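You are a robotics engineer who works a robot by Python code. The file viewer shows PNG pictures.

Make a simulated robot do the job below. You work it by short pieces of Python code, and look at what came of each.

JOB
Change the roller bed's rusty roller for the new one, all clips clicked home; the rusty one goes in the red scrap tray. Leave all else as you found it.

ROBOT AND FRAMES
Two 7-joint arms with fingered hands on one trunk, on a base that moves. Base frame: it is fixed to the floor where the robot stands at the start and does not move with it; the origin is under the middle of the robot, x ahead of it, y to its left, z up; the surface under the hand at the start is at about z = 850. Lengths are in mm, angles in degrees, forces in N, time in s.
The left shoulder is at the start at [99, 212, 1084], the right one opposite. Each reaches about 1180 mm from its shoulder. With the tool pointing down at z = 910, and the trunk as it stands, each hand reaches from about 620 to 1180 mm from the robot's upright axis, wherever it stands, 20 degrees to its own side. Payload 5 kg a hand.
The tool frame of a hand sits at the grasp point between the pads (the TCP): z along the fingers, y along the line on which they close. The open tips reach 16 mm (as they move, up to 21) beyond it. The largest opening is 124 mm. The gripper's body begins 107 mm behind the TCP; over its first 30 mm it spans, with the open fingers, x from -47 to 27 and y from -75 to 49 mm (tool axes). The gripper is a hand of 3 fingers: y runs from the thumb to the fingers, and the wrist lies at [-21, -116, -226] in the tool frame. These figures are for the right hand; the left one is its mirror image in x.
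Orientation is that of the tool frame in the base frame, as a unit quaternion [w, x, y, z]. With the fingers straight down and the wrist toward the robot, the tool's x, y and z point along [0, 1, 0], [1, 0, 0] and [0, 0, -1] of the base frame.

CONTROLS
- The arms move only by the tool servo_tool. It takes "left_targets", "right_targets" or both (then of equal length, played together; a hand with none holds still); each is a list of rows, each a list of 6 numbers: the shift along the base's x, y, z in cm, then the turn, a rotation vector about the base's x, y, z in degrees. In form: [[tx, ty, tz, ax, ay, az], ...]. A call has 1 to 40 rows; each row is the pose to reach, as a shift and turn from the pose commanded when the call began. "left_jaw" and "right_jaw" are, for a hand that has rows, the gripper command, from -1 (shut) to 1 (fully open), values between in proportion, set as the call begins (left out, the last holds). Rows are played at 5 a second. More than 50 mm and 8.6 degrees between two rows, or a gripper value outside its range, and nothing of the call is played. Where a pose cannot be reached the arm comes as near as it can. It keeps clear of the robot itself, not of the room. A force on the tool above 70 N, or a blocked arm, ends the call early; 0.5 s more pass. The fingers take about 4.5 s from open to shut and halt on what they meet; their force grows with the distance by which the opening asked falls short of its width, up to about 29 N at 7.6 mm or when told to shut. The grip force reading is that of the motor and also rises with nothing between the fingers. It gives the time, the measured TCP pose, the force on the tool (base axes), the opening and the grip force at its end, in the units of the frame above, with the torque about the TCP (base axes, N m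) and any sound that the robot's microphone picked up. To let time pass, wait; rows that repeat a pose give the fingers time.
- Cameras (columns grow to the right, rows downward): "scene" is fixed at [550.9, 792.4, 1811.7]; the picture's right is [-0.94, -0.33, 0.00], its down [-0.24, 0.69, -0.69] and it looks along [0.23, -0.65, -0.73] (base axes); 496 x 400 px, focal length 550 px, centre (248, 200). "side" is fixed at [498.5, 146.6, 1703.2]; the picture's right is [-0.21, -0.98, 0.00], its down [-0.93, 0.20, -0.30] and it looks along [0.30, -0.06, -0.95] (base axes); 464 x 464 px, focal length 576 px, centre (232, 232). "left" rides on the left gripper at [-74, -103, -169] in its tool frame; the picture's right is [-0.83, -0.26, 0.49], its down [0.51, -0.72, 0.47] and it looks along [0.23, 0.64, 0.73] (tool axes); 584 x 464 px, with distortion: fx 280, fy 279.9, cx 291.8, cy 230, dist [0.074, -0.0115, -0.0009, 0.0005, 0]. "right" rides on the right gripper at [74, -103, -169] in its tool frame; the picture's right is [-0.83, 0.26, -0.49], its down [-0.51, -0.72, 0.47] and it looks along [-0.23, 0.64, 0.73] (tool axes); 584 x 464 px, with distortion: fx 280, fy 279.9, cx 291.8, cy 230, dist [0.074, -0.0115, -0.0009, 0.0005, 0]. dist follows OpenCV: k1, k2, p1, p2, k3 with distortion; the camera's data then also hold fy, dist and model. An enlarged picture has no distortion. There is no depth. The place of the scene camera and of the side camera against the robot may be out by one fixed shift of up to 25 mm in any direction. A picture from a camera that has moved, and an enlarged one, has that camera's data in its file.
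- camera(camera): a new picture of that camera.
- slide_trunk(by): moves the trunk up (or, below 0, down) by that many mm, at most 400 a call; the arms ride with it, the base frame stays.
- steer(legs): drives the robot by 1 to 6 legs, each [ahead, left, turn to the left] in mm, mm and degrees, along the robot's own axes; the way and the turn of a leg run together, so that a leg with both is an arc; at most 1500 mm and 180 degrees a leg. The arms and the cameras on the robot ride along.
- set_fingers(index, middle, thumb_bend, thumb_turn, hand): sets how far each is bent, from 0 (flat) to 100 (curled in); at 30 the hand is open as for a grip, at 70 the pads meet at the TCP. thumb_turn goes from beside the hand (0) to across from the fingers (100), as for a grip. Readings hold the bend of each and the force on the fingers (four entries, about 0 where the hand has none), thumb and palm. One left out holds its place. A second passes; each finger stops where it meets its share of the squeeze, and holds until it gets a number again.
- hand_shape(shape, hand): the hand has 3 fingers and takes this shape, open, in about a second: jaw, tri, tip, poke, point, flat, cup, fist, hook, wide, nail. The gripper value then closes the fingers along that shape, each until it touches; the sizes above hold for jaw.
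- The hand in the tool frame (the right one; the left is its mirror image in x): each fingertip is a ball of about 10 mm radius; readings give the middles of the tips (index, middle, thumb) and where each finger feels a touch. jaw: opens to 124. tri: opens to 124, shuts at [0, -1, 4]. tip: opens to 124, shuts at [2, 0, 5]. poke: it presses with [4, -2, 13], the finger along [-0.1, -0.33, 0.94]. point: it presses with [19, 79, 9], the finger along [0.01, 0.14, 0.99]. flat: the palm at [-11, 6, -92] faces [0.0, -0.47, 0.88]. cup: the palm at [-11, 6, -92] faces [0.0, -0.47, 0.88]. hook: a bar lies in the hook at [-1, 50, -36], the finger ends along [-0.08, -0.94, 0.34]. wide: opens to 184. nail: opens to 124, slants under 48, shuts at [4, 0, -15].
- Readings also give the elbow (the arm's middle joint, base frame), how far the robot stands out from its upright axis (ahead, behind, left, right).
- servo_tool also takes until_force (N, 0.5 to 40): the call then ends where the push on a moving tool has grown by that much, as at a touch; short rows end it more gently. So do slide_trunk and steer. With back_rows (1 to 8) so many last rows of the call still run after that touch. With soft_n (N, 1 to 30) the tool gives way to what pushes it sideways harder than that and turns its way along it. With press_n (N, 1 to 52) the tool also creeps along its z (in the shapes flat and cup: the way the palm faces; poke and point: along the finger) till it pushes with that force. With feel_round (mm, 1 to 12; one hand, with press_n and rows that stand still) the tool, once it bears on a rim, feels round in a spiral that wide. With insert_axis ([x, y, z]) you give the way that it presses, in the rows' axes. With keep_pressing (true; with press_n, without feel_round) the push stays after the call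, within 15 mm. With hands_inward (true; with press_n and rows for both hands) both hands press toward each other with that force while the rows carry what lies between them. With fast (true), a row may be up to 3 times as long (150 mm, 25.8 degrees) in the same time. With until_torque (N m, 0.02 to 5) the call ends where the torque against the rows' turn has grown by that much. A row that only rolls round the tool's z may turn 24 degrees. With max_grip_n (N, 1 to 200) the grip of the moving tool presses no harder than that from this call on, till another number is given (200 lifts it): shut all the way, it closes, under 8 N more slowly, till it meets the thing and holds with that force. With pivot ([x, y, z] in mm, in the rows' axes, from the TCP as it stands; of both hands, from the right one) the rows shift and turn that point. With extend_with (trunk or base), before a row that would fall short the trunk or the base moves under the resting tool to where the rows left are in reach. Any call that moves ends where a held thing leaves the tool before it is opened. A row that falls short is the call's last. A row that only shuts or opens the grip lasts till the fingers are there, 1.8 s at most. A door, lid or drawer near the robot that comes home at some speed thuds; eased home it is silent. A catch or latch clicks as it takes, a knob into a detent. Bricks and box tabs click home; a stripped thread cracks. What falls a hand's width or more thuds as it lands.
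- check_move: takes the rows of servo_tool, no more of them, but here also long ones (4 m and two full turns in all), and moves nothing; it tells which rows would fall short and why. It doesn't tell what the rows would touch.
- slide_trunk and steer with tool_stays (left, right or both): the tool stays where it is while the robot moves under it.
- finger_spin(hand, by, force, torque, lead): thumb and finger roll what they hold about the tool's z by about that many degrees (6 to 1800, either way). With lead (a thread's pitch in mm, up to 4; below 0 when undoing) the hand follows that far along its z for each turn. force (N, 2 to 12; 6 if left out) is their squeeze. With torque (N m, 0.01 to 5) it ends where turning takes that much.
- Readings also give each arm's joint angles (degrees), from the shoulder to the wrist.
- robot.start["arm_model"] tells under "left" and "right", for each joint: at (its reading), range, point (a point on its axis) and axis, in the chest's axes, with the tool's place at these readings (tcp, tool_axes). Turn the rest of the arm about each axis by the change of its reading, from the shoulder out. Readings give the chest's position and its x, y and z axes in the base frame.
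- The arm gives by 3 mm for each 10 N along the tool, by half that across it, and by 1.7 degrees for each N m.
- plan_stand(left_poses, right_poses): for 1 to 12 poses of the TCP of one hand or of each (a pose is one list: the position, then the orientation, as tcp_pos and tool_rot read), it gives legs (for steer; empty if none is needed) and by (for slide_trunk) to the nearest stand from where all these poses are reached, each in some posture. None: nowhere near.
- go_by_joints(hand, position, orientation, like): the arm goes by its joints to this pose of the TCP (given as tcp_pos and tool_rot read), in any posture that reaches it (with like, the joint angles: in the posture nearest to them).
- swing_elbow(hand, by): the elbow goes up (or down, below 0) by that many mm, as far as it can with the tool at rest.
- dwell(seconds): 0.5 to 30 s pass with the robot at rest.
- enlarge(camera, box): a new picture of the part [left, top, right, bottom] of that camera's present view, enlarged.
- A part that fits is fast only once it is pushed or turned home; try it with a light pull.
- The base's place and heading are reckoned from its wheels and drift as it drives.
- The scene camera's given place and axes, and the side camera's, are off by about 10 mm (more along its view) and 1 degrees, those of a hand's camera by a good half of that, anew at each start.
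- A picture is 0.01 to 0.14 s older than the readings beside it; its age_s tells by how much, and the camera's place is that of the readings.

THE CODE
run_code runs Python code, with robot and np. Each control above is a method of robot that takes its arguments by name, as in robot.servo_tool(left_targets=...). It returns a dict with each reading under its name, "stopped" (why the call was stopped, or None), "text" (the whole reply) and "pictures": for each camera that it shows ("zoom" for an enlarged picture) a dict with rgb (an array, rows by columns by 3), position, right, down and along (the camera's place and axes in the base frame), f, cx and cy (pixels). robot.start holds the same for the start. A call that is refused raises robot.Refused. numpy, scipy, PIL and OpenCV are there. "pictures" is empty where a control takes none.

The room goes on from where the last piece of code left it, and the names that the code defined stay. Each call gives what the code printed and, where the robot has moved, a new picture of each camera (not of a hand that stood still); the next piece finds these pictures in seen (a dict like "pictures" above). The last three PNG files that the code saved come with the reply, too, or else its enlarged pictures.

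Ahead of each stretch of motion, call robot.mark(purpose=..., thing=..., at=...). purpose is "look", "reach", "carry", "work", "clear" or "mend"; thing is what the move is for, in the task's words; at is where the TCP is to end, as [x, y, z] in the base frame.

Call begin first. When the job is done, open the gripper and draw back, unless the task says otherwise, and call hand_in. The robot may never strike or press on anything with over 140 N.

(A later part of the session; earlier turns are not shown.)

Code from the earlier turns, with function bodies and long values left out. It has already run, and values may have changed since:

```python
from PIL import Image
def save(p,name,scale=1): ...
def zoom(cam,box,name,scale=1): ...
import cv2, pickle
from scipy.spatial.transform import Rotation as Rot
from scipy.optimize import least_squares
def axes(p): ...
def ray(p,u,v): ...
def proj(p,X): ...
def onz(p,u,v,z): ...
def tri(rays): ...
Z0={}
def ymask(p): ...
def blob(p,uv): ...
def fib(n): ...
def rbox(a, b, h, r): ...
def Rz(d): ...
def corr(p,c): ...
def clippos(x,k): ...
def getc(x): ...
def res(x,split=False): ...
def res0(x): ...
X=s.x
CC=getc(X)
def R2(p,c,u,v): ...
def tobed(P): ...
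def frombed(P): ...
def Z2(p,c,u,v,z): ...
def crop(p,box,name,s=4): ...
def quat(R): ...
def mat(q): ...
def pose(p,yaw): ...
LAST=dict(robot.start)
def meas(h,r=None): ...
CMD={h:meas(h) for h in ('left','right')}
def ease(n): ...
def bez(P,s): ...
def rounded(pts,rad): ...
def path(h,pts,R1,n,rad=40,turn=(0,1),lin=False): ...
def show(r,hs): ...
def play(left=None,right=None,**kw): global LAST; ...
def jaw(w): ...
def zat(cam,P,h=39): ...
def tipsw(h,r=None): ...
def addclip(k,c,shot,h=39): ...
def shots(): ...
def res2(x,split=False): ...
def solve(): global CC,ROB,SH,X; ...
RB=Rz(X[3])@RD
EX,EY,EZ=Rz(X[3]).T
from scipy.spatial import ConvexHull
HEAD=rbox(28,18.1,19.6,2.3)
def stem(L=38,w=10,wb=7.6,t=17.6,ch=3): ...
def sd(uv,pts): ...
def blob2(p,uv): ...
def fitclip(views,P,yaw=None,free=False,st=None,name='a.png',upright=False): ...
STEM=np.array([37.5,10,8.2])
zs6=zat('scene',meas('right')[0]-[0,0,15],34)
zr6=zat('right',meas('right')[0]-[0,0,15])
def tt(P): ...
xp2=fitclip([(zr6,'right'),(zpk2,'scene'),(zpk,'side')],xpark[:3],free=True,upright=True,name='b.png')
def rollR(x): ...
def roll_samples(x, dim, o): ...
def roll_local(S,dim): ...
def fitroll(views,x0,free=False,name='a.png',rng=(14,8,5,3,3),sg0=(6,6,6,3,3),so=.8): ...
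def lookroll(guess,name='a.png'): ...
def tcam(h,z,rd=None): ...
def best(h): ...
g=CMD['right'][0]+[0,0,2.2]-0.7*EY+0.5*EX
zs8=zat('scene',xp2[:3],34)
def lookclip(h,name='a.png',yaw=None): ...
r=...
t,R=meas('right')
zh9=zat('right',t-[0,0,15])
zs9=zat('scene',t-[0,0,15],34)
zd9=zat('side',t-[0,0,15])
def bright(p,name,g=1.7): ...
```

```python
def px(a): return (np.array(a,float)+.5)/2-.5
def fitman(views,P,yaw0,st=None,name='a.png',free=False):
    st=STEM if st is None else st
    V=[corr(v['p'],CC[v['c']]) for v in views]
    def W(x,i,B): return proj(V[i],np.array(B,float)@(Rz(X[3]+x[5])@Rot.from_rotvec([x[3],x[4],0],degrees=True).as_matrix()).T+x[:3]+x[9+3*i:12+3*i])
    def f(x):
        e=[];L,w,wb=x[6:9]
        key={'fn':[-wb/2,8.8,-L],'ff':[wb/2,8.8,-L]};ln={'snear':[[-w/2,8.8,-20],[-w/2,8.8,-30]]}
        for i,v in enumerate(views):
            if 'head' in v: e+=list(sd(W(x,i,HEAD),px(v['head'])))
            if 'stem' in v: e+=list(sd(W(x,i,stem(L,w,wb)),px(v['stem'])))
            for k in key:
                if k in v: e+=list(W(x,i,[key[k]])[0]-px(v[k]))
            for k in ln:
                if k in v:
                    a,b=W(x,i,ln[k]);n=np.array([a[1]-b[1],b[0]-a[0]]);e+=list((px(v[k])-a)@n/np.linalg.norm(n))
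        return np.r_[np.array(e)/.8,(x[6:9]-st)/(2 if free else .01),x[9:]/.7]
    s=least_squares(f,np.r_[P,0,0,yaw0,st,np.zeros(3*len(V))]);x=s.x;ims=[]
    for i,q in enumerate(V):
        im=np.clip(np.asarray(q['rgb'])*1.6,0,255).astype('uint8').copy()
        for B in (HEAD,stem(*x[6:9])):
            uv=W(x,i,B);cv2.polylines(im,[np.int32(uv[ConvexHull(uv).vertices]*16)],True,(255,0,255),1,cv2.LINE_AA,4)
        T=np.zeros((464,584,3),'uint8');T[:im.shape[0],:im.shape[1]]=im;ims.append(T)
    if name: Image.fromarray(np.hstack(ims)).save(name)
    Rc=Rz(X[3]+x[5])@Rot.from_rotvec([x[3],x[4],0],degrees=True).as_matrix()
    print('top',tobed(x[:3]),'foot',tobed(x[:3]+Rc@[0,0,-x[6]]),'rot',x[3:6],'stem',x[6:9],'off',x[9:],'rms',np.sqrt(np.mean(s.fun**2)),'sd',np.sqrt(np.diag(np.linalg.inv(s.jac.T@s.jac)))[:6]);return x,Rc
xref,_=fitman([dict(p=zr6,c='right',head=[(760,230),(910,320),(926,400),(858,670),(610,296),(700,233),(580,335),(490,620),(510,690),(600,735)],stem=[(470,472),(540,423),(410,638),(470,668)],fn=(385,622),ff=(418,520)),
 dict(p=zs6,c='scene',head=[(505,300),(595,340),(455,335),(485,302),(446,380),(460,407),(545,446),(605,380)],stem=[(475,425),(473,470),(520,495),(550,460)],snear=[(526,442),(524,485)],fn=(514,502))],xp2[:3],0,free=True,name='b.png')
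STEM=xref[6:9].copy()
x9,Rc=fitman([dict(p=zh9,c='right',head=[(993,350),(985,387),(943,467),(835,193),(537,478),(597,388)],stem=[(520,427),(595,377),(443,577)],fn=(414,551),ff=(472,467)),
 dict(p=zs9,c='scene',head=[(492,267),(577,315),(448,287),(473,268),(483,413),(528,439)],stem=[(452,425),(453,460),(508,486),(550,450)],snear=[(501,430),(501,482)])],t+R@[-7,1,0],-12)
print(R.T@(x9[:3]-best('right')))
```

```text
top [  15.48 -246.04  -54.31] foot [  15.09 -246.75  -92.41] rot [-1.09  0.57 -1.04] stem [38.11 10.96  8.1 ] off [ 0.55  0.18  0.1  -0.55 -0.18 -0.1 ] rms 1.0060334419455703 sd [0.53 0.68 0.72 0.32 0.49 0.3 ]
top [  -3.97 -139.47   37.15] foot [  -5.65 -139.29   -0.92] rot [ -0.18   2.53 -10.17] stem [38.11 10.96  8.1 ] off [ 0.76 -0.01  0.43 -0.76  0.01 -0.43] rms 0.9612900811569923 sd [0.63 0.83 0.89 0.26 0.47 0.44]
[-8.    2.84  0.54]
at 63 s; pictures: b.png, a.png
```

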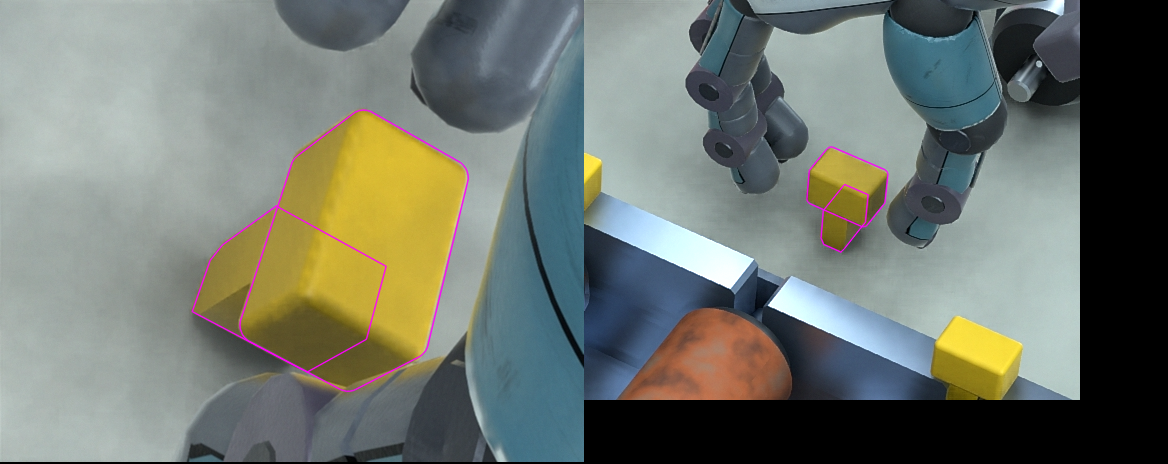

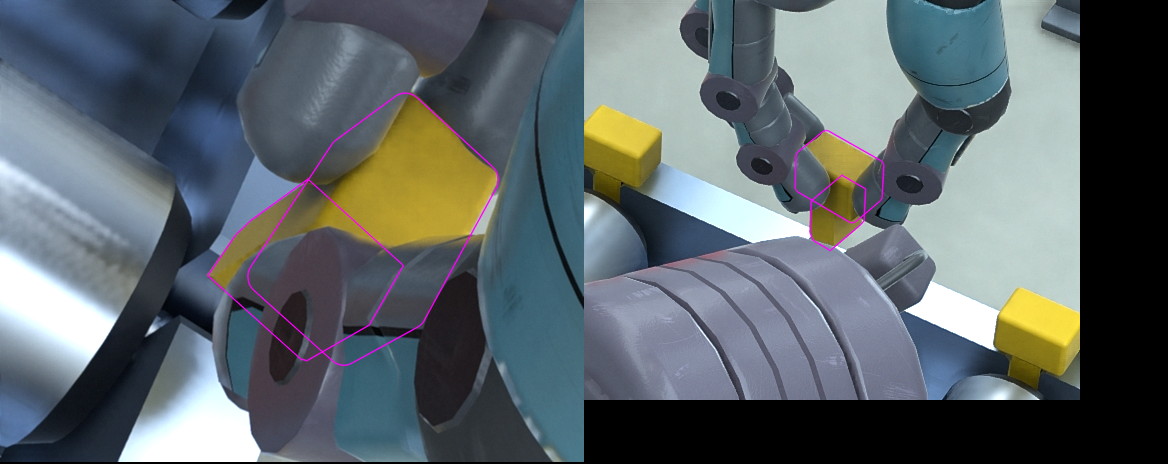

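```python
dR=Rz(X[3])@Rot.from_rotvec([-0.6,0.5,0],degrees=True).as_matrix()@Rc.T
CMD['right']=(best('right'),meas('right')[1]);CMD['left']=(best('left'),RB)
tR=clippos(X,'RM')+[0,0,23]+0.3*EY-dR@(x9[:3]-CMD['right'][0])
tL=CMD['left'][0]+1.1*EX+0.8*EY-[0,0,7]
robot.mark(purpose='carry',thing="the two clips, to the new roller's slots",at=[float(v) for v in tR])
r=play(left=path('left',[tL],None,4),right=path('right',[tR],dR@CMD['right'][1],4))
t,R=meas('right')
zh9=zat('right',t-[0,0,15]);zs9=zat('scene',t-[0,0,15],34)
bright(zh9,'a.png');bright(zs9,'b.png')
xl,offL=lookclip('left','c.png')
```

```text
t 64.3 stopped None []
left [794.8 249.6 961.7] rot [  0.14   0.18 -13.49] cmd [794.42 248.7  962.11] F [0.5, 0.3, -0.5] T [0.02, 0.0, 0.0] w 20.3 ff 16.7 [11.1, 6.8, 0.0, 0.1, 16.8, 0.0] 
   tips [[-7.9, 17.7, 5.2], [15.3, 19.1, 4.9], [0.3, -24.1, 4.2]] j [100.1, 49.0, -41.3, 107.3, 60.4, -89.8, 29.2]
right [721.5 -14.5 961.8] rot [-0.84 -1.6   2.44] cmd [723.77 -14.85 963.26] F [-0.6, -0.1, 0.4] T [0.0, 0.02, 0.0] w 17.2 ff 24.4 [6.0, 18.1, 0.1, 0.0, 20.1, 0.0] 
   tips [[7.7, 10.0, 2.4], [-14.9, 21.1, 4.3], [1.2, -18.1, 3.4]] j [128.7, 35.9, -79.9, 117.5, 59.0, -91.7, 75.8]
{'left_touch': [[-3.5, 11.9, 5.4], [13.8, 12.6, 4.5], [0.3, -15.3, 4.4]], 'right_touch': [[1.6, 7.5, 3.0], [-13.6, 14.9, 4.8], [-1.2, -10.6, 2.4]], "left joints allow a turn about the tool's z of": [190.0, -160.0], "right joints allow a turn about the tool's z of": [130.0, -230.0]}
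top [795.   252.16 963.05] bed [  1.59 141.3   23.1 ] tilt [2.22 0.32 2.89] stem [38.11 10.96  8.1 ] off [ 0.93  0.44  0.05 -0.93 -0.45 -0.05]
 in hand [ 3.98 -0.7  -0.22]
at 64 s; pictures: scene, right, left, side, a.png, b.png, c.png
```

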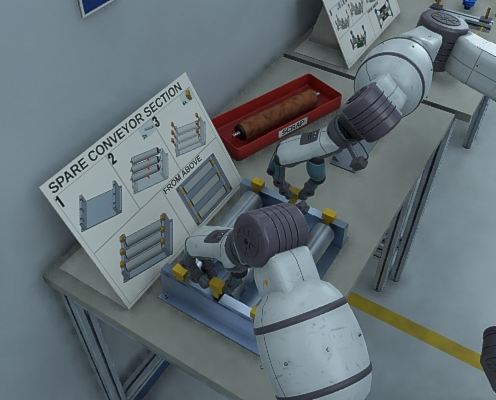

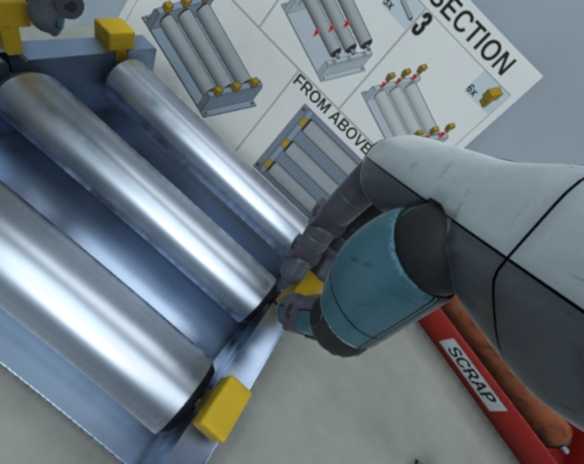

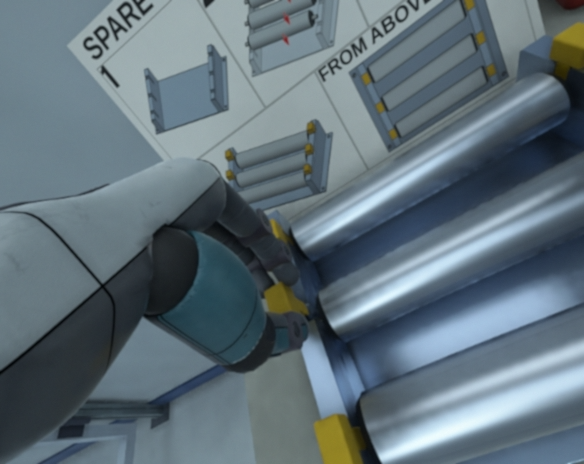

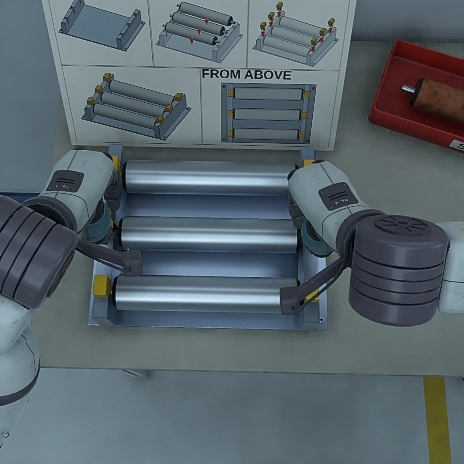

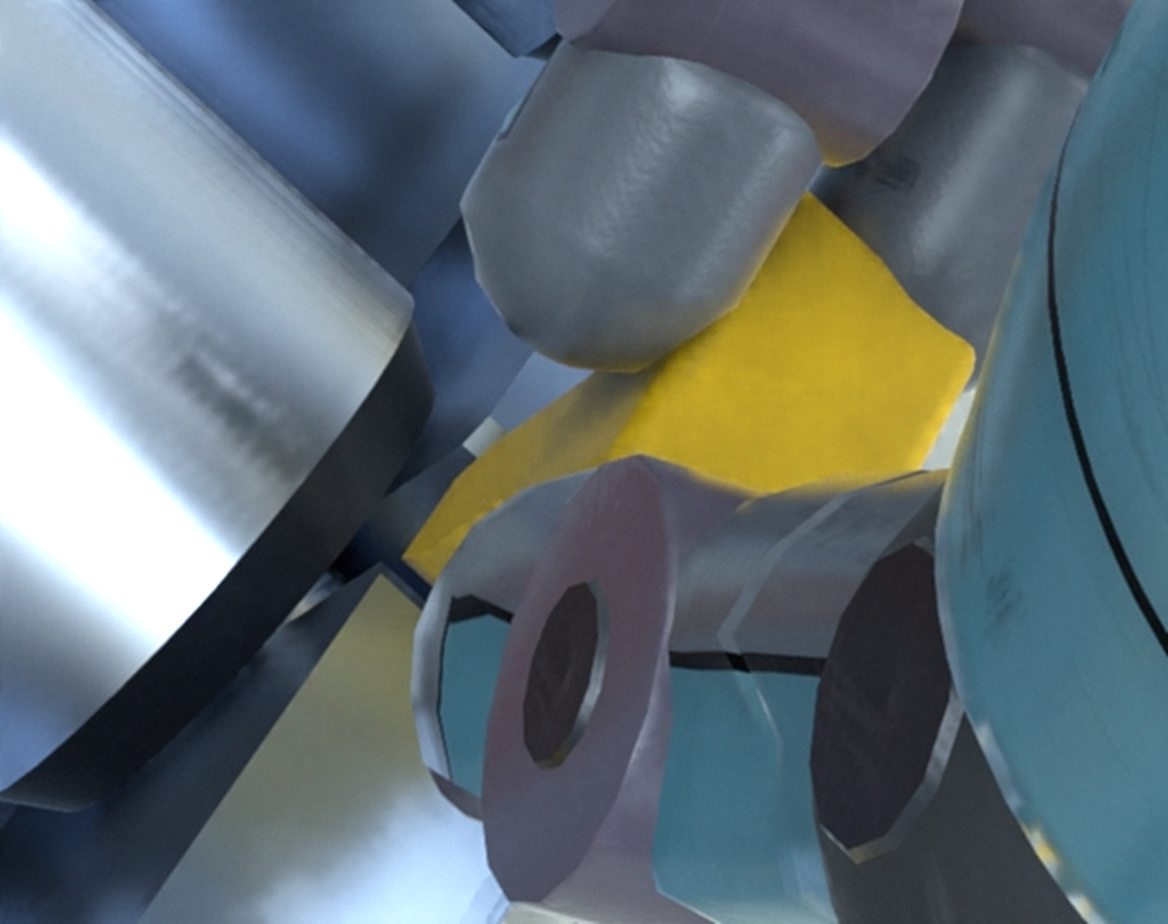

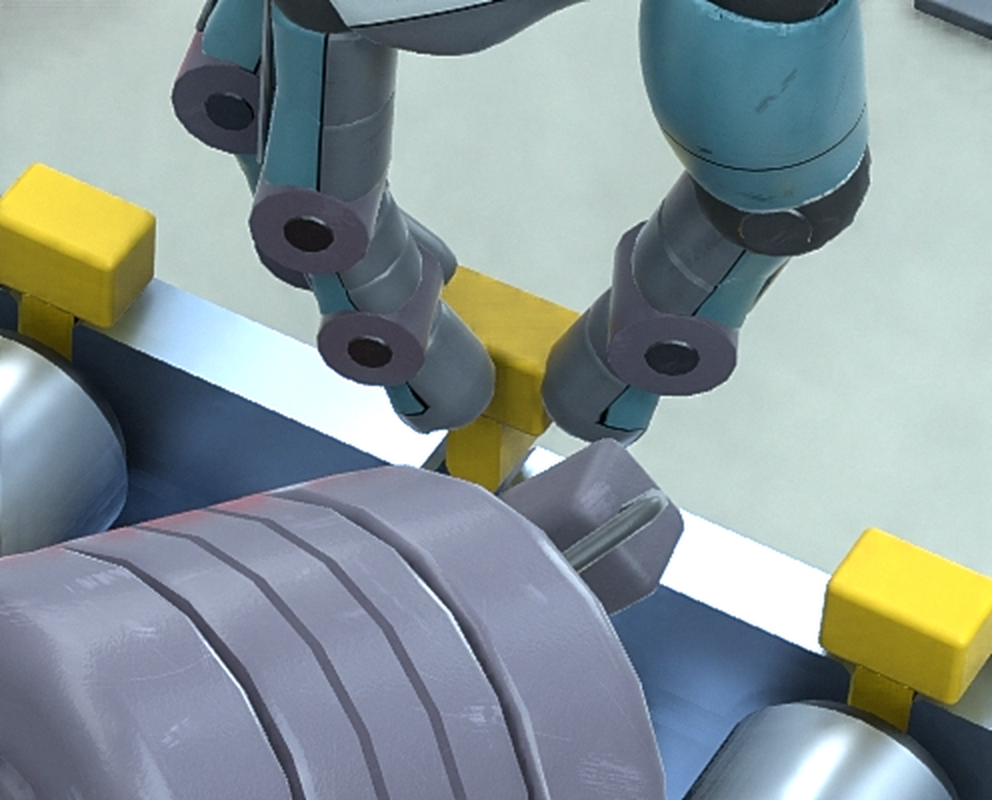

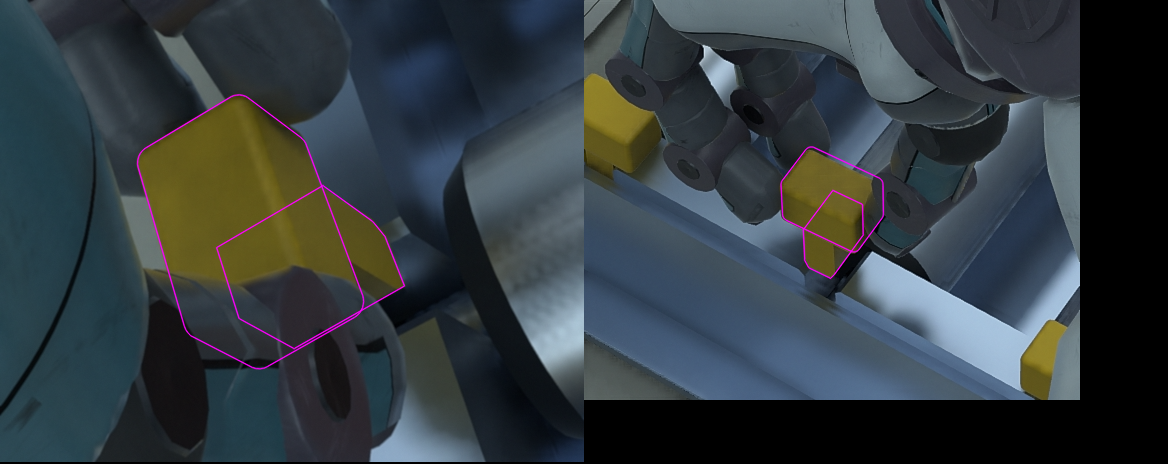

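```python
x9,Rc=fitman([dict(p=zh9,c='right',head=[(974,350),(966,388),(923,468),(822,202),(527,485),(588,392)],stem=[(510,432),(585,380),(430,584)],fn=(402,557),ff=(461,473)),
 dict(p=zs9,c='scene',head=[(470,269),(577,311),(483,415),(528,436)],stem=[(447,435),(446,460),(502,483),(535,442)],snear=[(501,427),(499,478)])],clippos(X,'RM')+[0,0,23],0,name='a.png')
print('slot near inner corner',tobed(Z2(zh9,'right',381,575,922.2)),'far',tobed(Z2(zh9,'right',463,444,922.2)))
print('clip in hand-cam frame', tobed(x9[:3]+x9[9:12]+Rc@[0,0,-38.1]))
z=robot.enlarge(camera='right',box=[0,0,120,95])['pictures']['zoom'];bright(z,'b.png',1.3)
```

```text
top [  -1.22 -142.09   20.6 ] foot [  -2.61 -142.54  -17.49] rot [-0.65  2.09  0.33] stem [38.11 10.96  8.1 ] off [ 0.84  0.31 -0.03 -0.84 -0.31  0.03] rms 1.051802546050577 sd [0.68 0.79 0.88 0.27 0.52 0.45]
slot near inner corner [  -8.14 -132.68  -17.75] far [   4.52 -132.12  -17.75]
clip in hand-cam frame [  -1.87 -142.04  -17.51]
at 64 s; pictures: a.png, b.png
```

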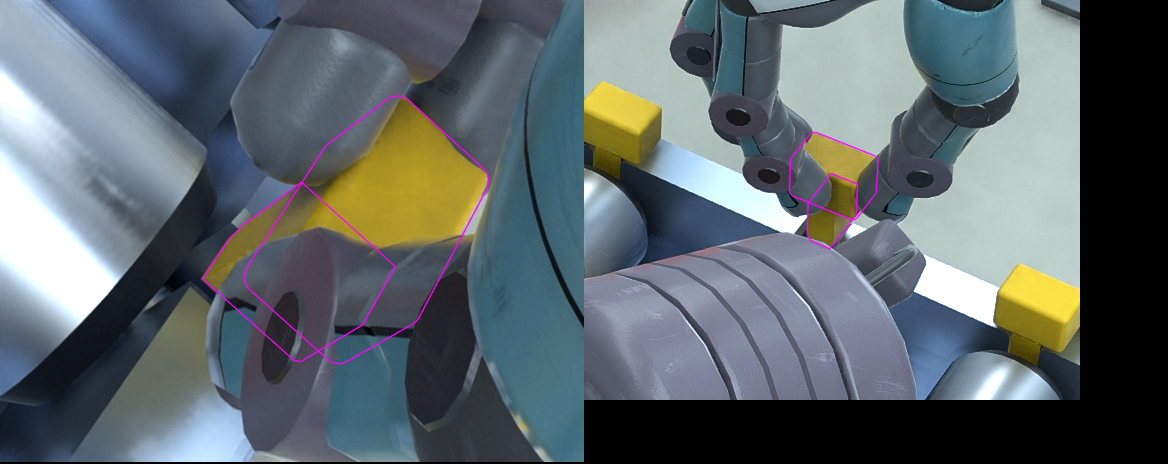

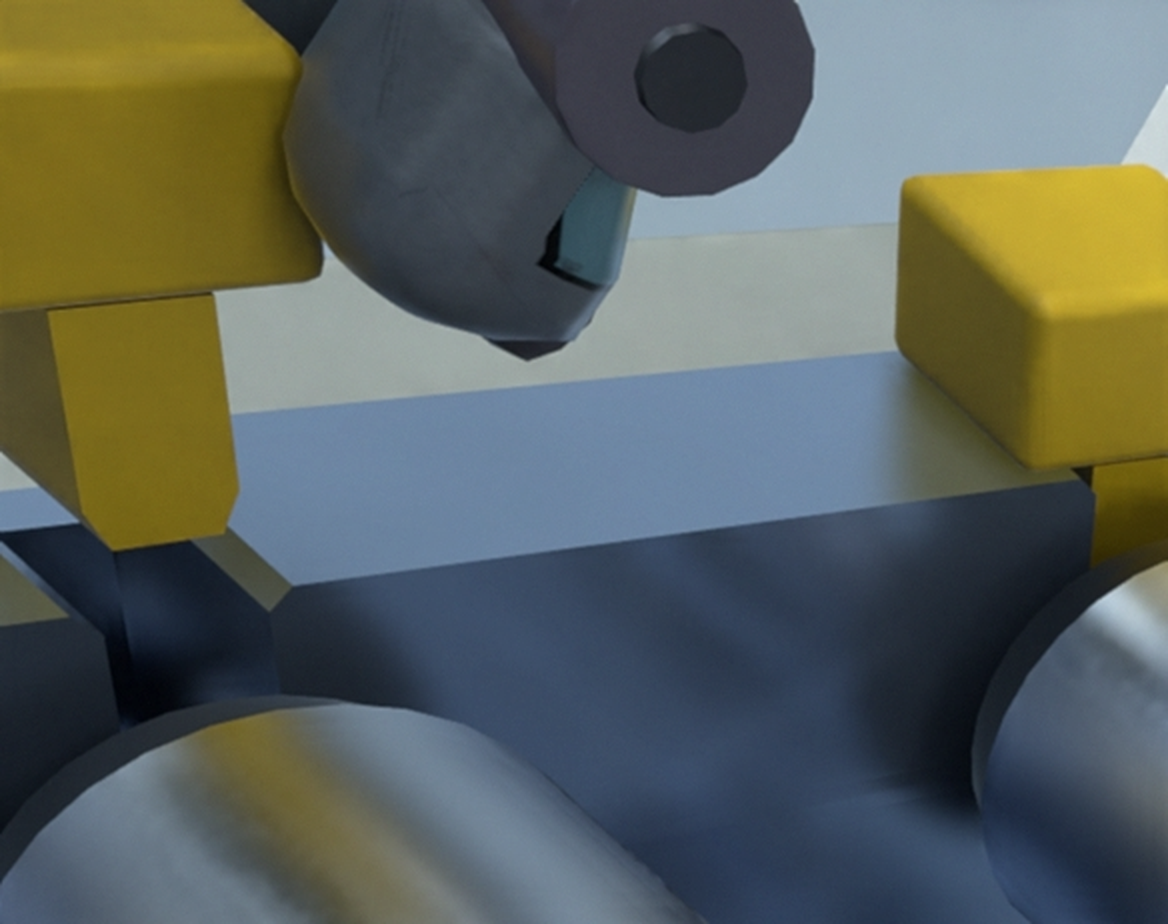

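```python
zs=np.array([1.5,4,7,10,13,16,18.5,20.5,22,23.5,25,26.5,28])
def ins(d,rv,extra): return [[float(v) for v in np.r_[(d*min(1,(i+1)/2)-[0,0,z+extra*min(1,(i+1)/4)])/10,rv*min(1,(i+1)/2)]] for i,z in enumerate(zs)]
robot.mark(purpose='work',thing="the two clips, pressed home",at=[float(v) for v in CMD['right'][0]-[0,0,23]])
r=play(left=ins(-0.8*EY,0*EY,2.5),right=ins(0.7*EX+1.0*EY,-1.3*EY,0),until_force=20)
zh10=zat('right',clippos(X,'RM')-[0,0,15]);zl10=zat('left',clippos(X,'LM')-[0,0,15]);zsr10=zat('scene',clippos(X,'RM')-[0,0,15],34);zsl10=zat('scene',clippos(X,'LM')-[0,0,15],34)
def pair(a,b,name,g=1.5): im=Image.fromarray(np.clip(np.hstack([a['rgb'],b['rgb']])*g,0,255).astype('uint8'));im.resize((int(im.width*1.5),int(im.height*1.5)),Image.LANCZOS).save(name)
pair(zl10,zh10,'a.png');pair(zsl10,zsr10,'b.png')
```

```text
t 67.3 stopped None []
left [794.9 248.2 937.9] rot [  0.14   0.18 -13.49] cmd [794.23 247.92 931.61] F [-4.2, 0.6, 10.8] T [-0.02, 0.18, -0.03] w 20.2 ff 24.4 [15.9, 8.1, 0.1, 0.1, 33.9, 0.0] 
   tips [[-7.9, 17.7, 5.2], [15.5, 19.1, 3.8], [0.4, -23.0, 2.6]] j [97.6, 49.4, -41.5, 107.7, 59.2, -87.7, 29.2]
right [723.9 -15.1 937.6] rot [-1.04 -3.06  2.38] cmd [724.68 -14.05 935.26] F [1.5, -3.7, 6.1] T [0.01, 0.02, -0.05] w 17.9 ff 24.0 [3.1, 21.8, 0.0, 0.0, 22.3, 0.0] 
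   tips [[8.5, 9.0, 3.1], [-14.1, 22.4, 4.7], [0.6, -16.3, 1.9]] j [126.6, 36.2, -81.1, 118.4, 55.2, -90.8, 76.8]
{'left_touch': [[-3.9, 14.4, 7.1], [14.7, 11.9, 4.7], [-0.4, -17.2, 5.5]], 'right_touch': [[0.8, 7.3, 2.7], [-13.6, 15.5, 3.7], [-0.7, -10.7, 3.6]], "left joints allow a turn about the tool's z of": [190.0, -150.0], "right joints allow a turn about the tool's z of": [100.0, -230.0], 'heard': 'snap, snap'}
at 67 s; pictures: scene, right, left, side, a.png, b.png
```

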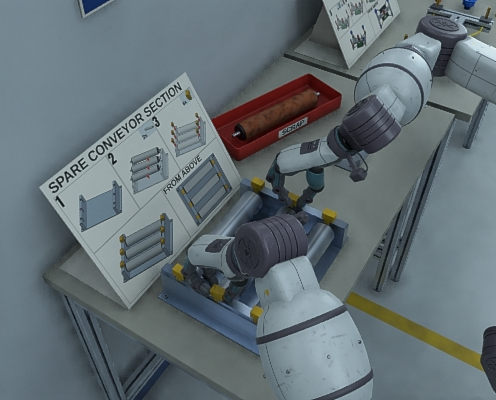

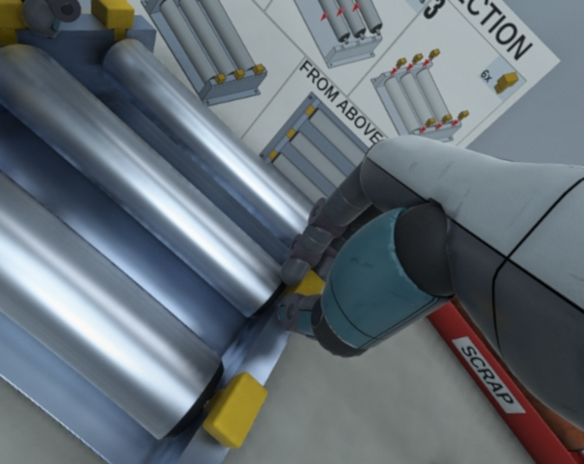

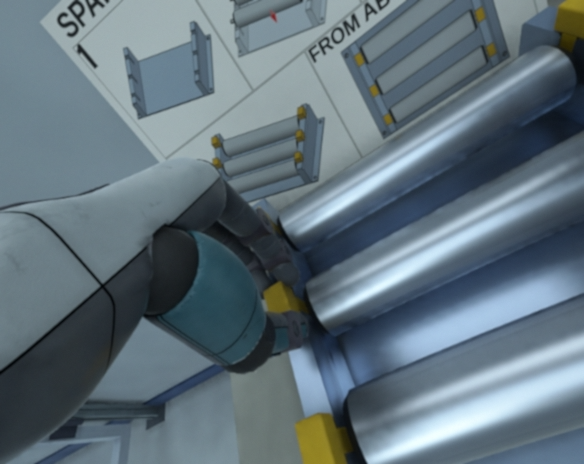

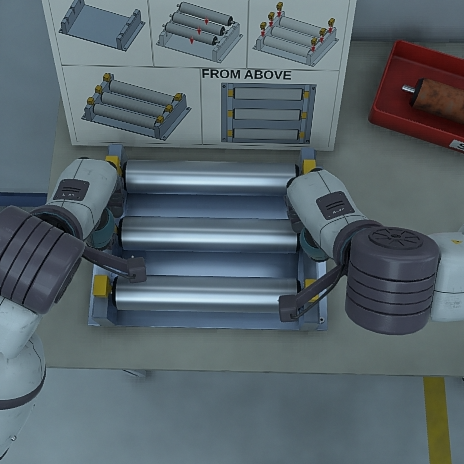

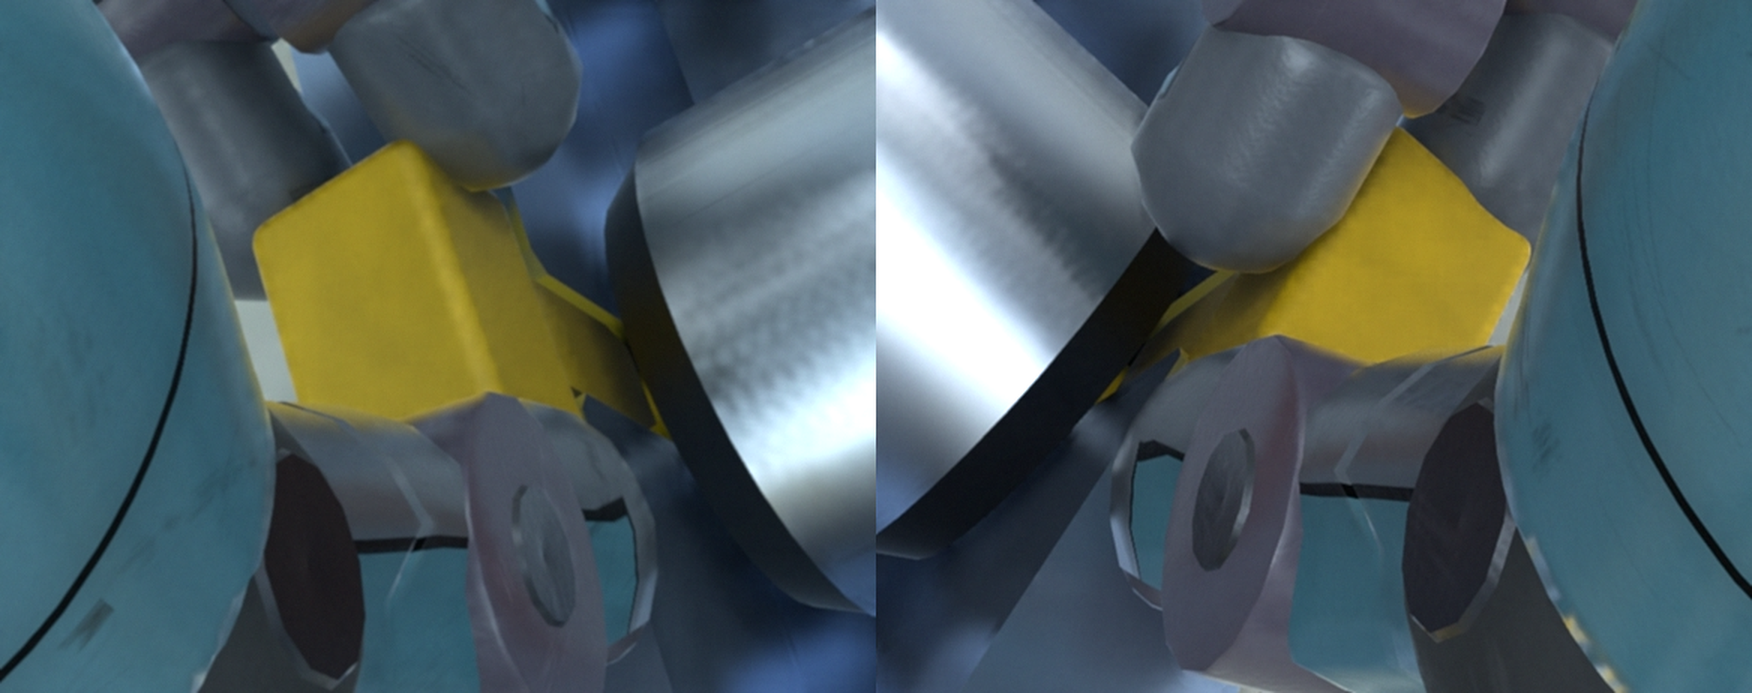

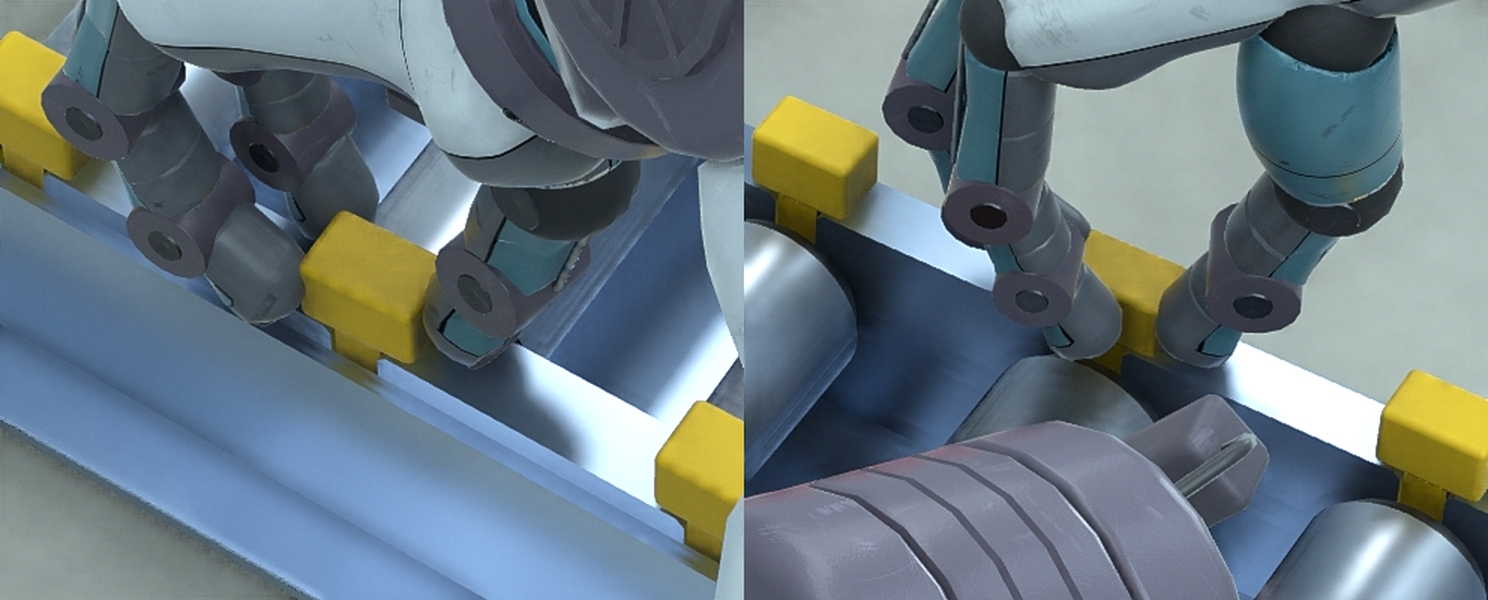

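```python
robot.mark(purpose='work',thing="the two clips, light pull check",at=[float(v) for v in CMD['right'][0]+[0,0,4]])
f0={h:r[h+'_force'][2] for h in CMD};dz={'left':4.6,'right':3.0}
r=play(left=[[0,0,dz['left']/10,0,0,0]],right=[[0,0,dz['right']/10,0,0,0]])
f1={h:r[h+'_force'][2] for h in CMD}
if 'heard' not in r and max(f1.values())>-2:
    d2={h:float(np.clip((f1[h]+3)*dz[h]/max(f0[h]-f1[h],3),0,3)) for h in CMD};print(d2)
    r=play(left=[[0,0,d2['left']/10,0,0,0]],right=[[0,0,d2['right']/10,0,0,0]])
```

```text
t 67.9 stopped None []
left [795.  248.1 937.9] rot [  0.05   0.25 -13.49] cmd [794.23 247.92 936.21] F [-2.7, 1.5, 4.3] T [-0.03, 0.01, -0.02] w 20.1 ff 23.9 [14.4, 8.0, 0.1, 0.0, 28.1, 0.0] 
   tips [[-7.4, 17.0, 5.1], [15.5, 19.1, 3.8], [0.4, -23.0, 2.6]] j [98.4, 49.8, -42.3, 107.9, 59.6, -87.5, 29.6]
right [724.1 -15.1 937.8] rot [-1.2  -3.05  2.46] cmd [724.68 -14.05 938.26] F [-0.1, -4.2, 1.7] T [-0.03, -0.01, -0.03] w 18.0 ff 23.8 [2.8, 20.9, 0.0, 0.0, 21.1, 0.1] 
   tips [[8.5, 9.0, 3.1], [-14.1, 22.4, 4.7], [-0.3, -16.8, 2.2]] j [126.8, 36.2, -80.9, 118.5, 55.4, -90.9, 76.7]
{'left_touch': [[-4.6, 13.7, 6.8], [14.3, 11.7, 4.2], [-0.4, -15.5, 3.4]], 'right_touch': [[0.9, 7.4, 1.9], [-13.4, 15.8, 3.4], [-1.6, -9.8, 2.9]], "left joints allow a turn about the tool's z of": [190.0, -150.0], "right joints allow a turn about the tool's z of": [130.0, -230.0]}
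{'left': 3.0, 'right': 3.0}
t 68.3 stopped None []
left [795.  248.2 938. ] rot [  0.05   0.25 -13.49] cmd [794.23 247.92 939.21] F [-4.8, 0.1, 1.4] T [-0.01, 0.02, -0.02] w 20.0 ff 24.0 [13.8, 7.5, 0.1, 0.0, 26.6, 0.0] 
   tips [[-7.4, 17.0, 5.1], [15.5, 19.1, 3.8], [0.4, -23.0, 2.6]] j [98.5, 49.8, -42.3, 107.9, 59.7, -87.6, 29.6]
right [723.9 -15.3 938. ] rot [-1.2  -2.89  2.38] cmd [724.68 -14.05 941.26] F [1.4, -2.2, -3.7] T [-0.02, 0.02, -0.01] w 18.7 ff 23.3 [2.1, 21.4, 0.0, 0.1, 19.4, 0.1] 
   tips [[9.0, 10.2, 3.2], [-14.1, 22.4, 4.7], [-0.3, -16.8, 2.2]] j [127.5, 36.3, -81.6, 118.5, 55.8, -90.5, 77.0]
{'left_touch': [[-3.7, 12.8, 5.9], [13.5, 12.6, 3.6], [-0.6, -15.7, 3.5]], 'right_touch': [[1.0, 8.1, 3.1], [-14.1, 16.4, 4.4], [-2.3, -10.5, 2.4]], "left joints allow a turn about the tool's z of": [190.0, -150.0], "right joints allow a turn about the tool's z of": [130.0, -230.0]}
at 68 s; pictures: scene, side
```

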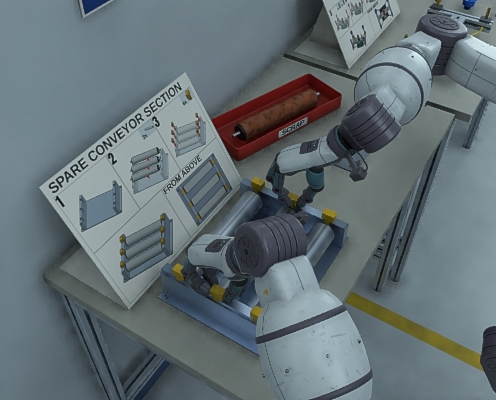

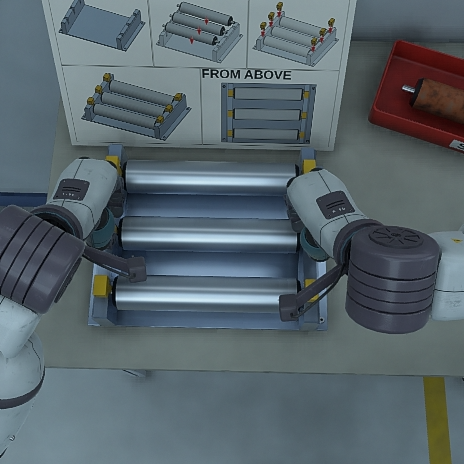

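```python
robot.mark(purpose='work',thing="the left clip, light pull check",at=[float(v) for v in meas('left')[0]])
r=play(left=[[0,0,.15,0,0,0],[0,0,.3,0,0,0]],right=[[0]*6]*2,right_jaw=jaw(46))
```

```text
t 69.6 stopped None []
left [795.  247.1 941.5] rot [  0.05   0.25 -13.56] cmd [794.23 247.92 942.21] F [-2.3, 0.1, -3.8] T [0.0, -0.02, -0.1] w 19.4 ff 24.0 [13.7, 8.6, 0.0, 0.1, 22.8, 0.1] 
   tips [[-8.5, 15.7, 5.1], [16.2, 18.2, 5.2], [0.4, -23.0, 2.6]] j [98.7, 49.7, -42.2, 107.8, 59.8, -87.8, 29.5]
right [722.8 -15.2 939.5] rot [-1.04 -3.06  2.38] cmd [724.68 -14.05 941.26] F [-0.3, 0.3, 0.1] T [-0.02, -0.01, 0.01] w 23.3 ff 0.0 [0.7, 0.3, 0.0, 0.0, 0.2, 0.0] 
   tips [[9.2, 12.1, 3.4], [-16.3, 25.0, 5.1], [1.2, -20.4, 3.1]] j [127.4, 36.4, -81.5, 118.6, 55.8, -90.5, 76.9]
{'left_touch': [[-2.6, 13.4, 5.2], [15.5, 12.4, 4.1], [1.5, -14.1, 2.7]], 'right_touch': [[0.3, 9.3, 3.2], [-12.7, 16.2, 5.8], None], "left joints allow a turn about the tool's z of": [190.0, -150.0], "right joints allow a turn about the tool's z of": [130.0, -230.0], 'heard': 'pop'}
at 70 s; pictures: scene, right, side
```

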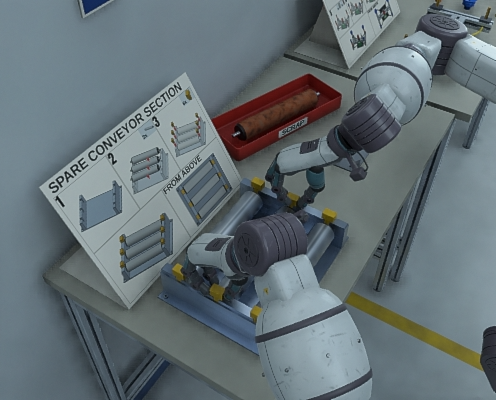

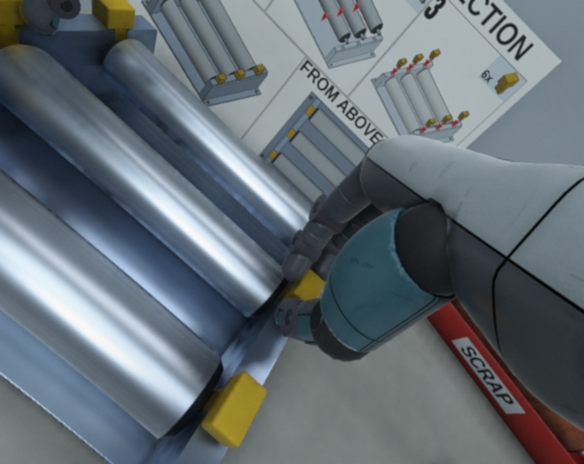

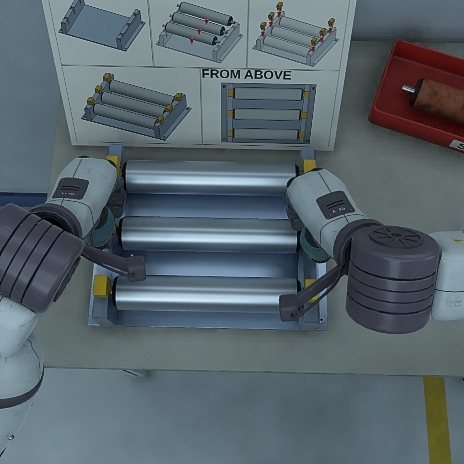

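```python
zh11=zat('right',clippos(X,'RM')-[0,0,15]);zl11=zat('left',clippos(X,'LM')-[0,0,15]);zsr11=zat('scene',clippos(X,'RM')-[0,0,15],34);zsl11=zat('scene',clippos(X,'LM')-[0,0,15],34)
pair(zl11,zh11,'a.png');pair(zsl11,zsr11,'b.png')
z=robot.enlarge(camera='right',box=[0,0,120,95])['pictures']['zoom'];bright(z,'c.png',1.3)
for a in (zsl10,zsl11): fitclip([(a,'scene')],clippos(X,'LM'),upright=True,name=None)
```

```text
top [795.13 250.69 935.52] bed [  2.06 139.9   -4.44] tilt [-0.    0.    1.12] stem [38.11 10.96  8.1 ] off [ 0.01 -0.02 -0.03]
top [795.97 250.12 936.35] bed [  3.02 139.54  -3.6 ] tilt [-0.    0.    2.19] stem [38.11 10.96  8.1 ] off [ 0.02 -0.03 -0.03]
at 70 s; pictures: a.png, b.png, c.png
```

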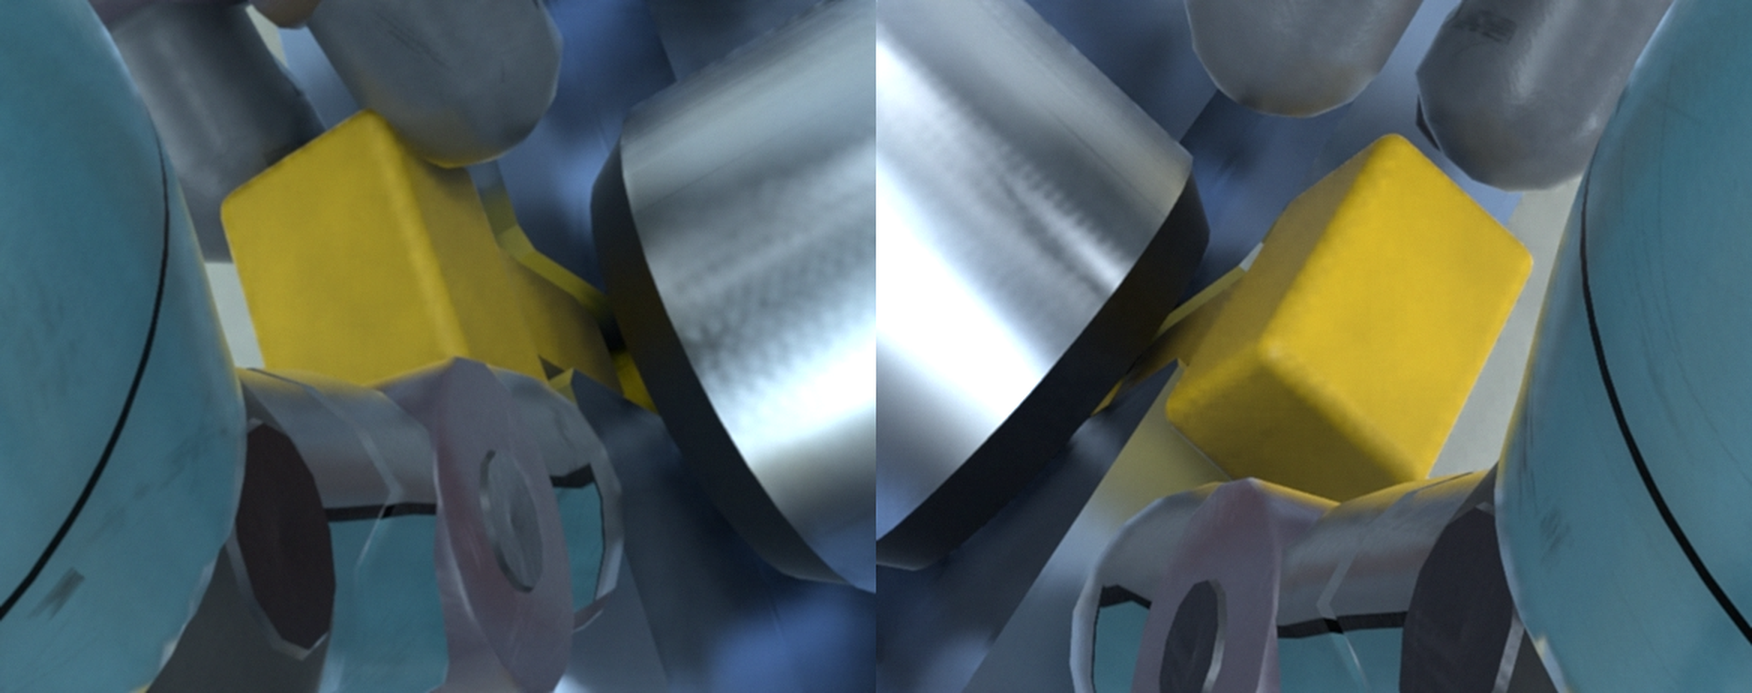

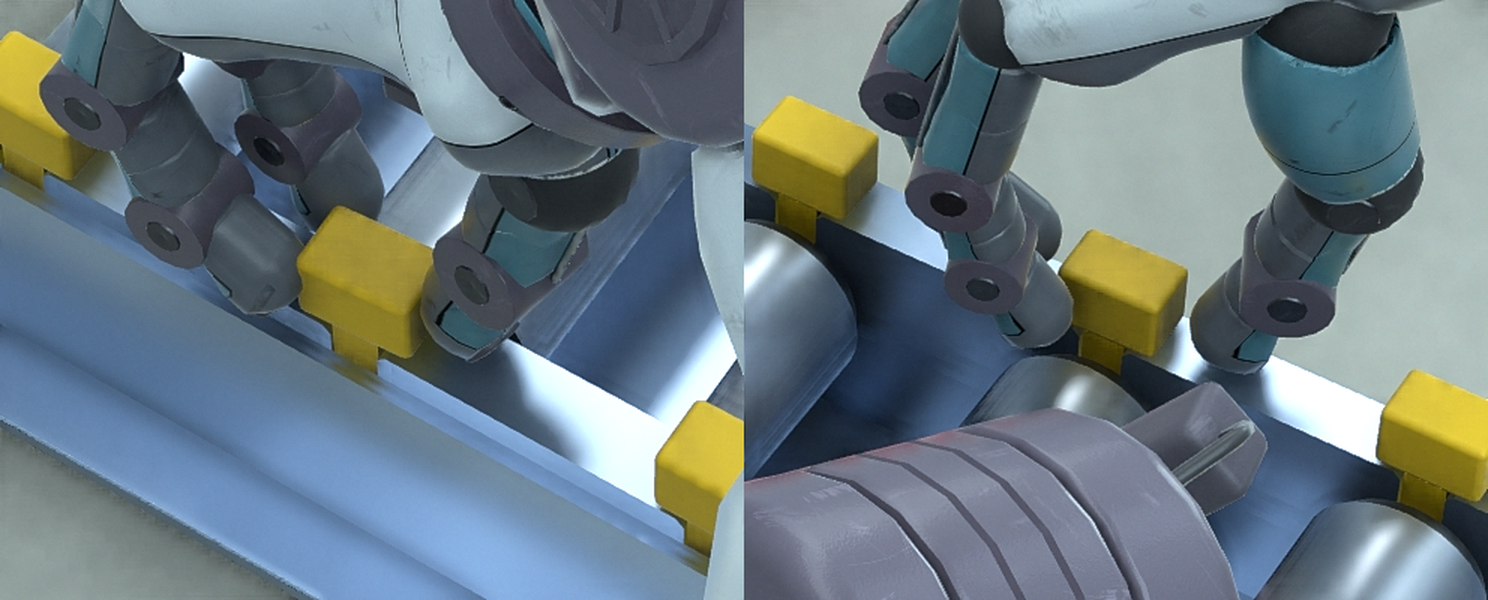

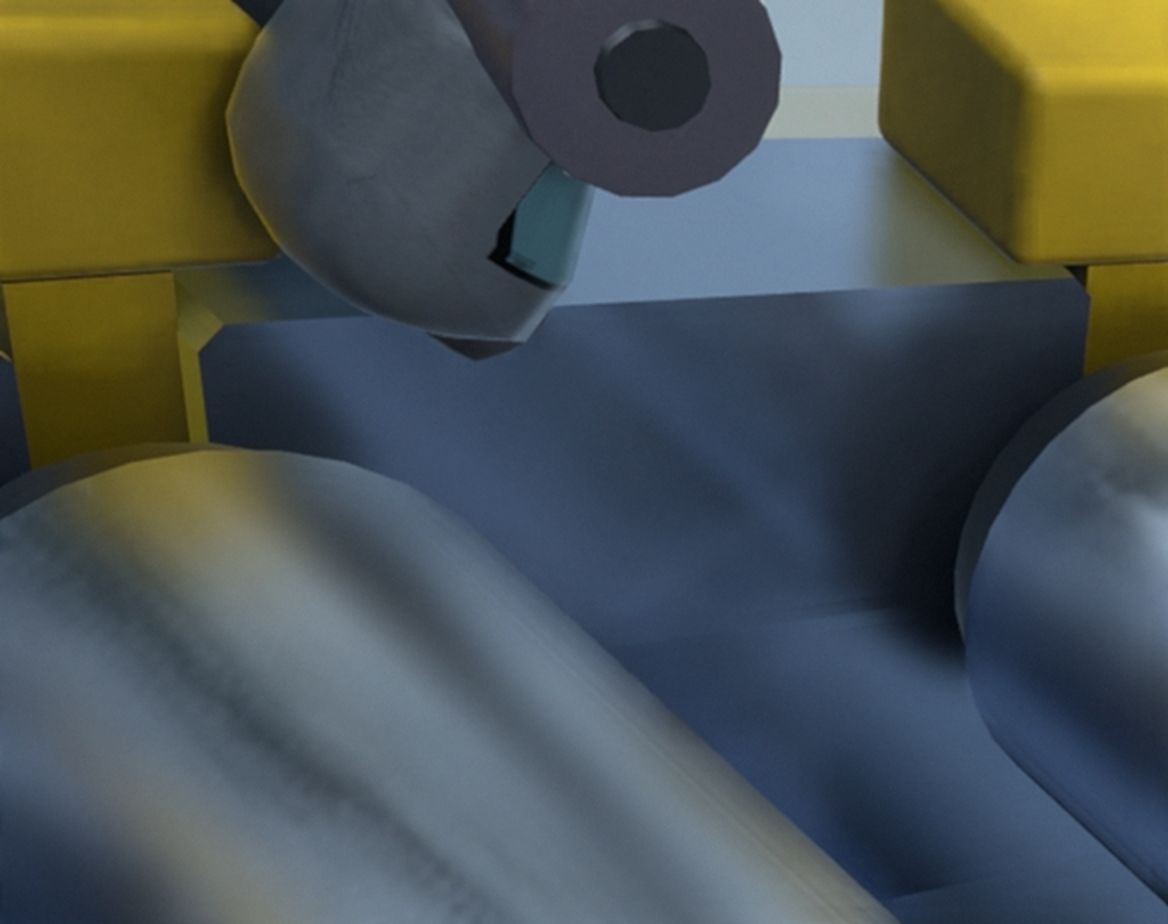

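```python
def warp(p,q):
    s=q['f']/p['f'];M=np.array([[s,0,q['cx']-s*p['cx']],[0,s,q['cy']-s*p['cy']]])
    return cv2.warpAffine(np.asarray(p['rgb']).astype('uint8'),M,(q['rgb'].shape[1],q['rgb'].shape[0]))
def cmpclip(k,c,q,half=80):
    p=Z0[k,c];ct=blob2(p,proj(corr(p,CC[c]),clippos(X,k))[0]);s=q['f']/p['f'];ct=(ct-[p['cx'],p['cy']])*s+[q['cx'],q['cy']]
    u,v=np.int32(ct.mean(0));im=np.clip(np.asarray(q['rgb'])[v-half:v+half,u-half:u+half]*1.5,0,255).astype('uint8');im=cv2.resize(im,None,fx=4,fy=4,interpolation=cv2.INTER_CUBIC)
    for a in ct[::2]: cv2.circle(im,tuple(np.int32((a-[u-half,v-half]+.5)*4)),1,(255,0,255),-1)
    return im
Image.fromarray(np.hstack([cmpclip('LM','scene',zsl10),cmpclip('LM','scene',zsl11),cmpclip('RM','scene',zsr11)])).save('a.png')
```

```text
at 70 s; pictures: a.png
```

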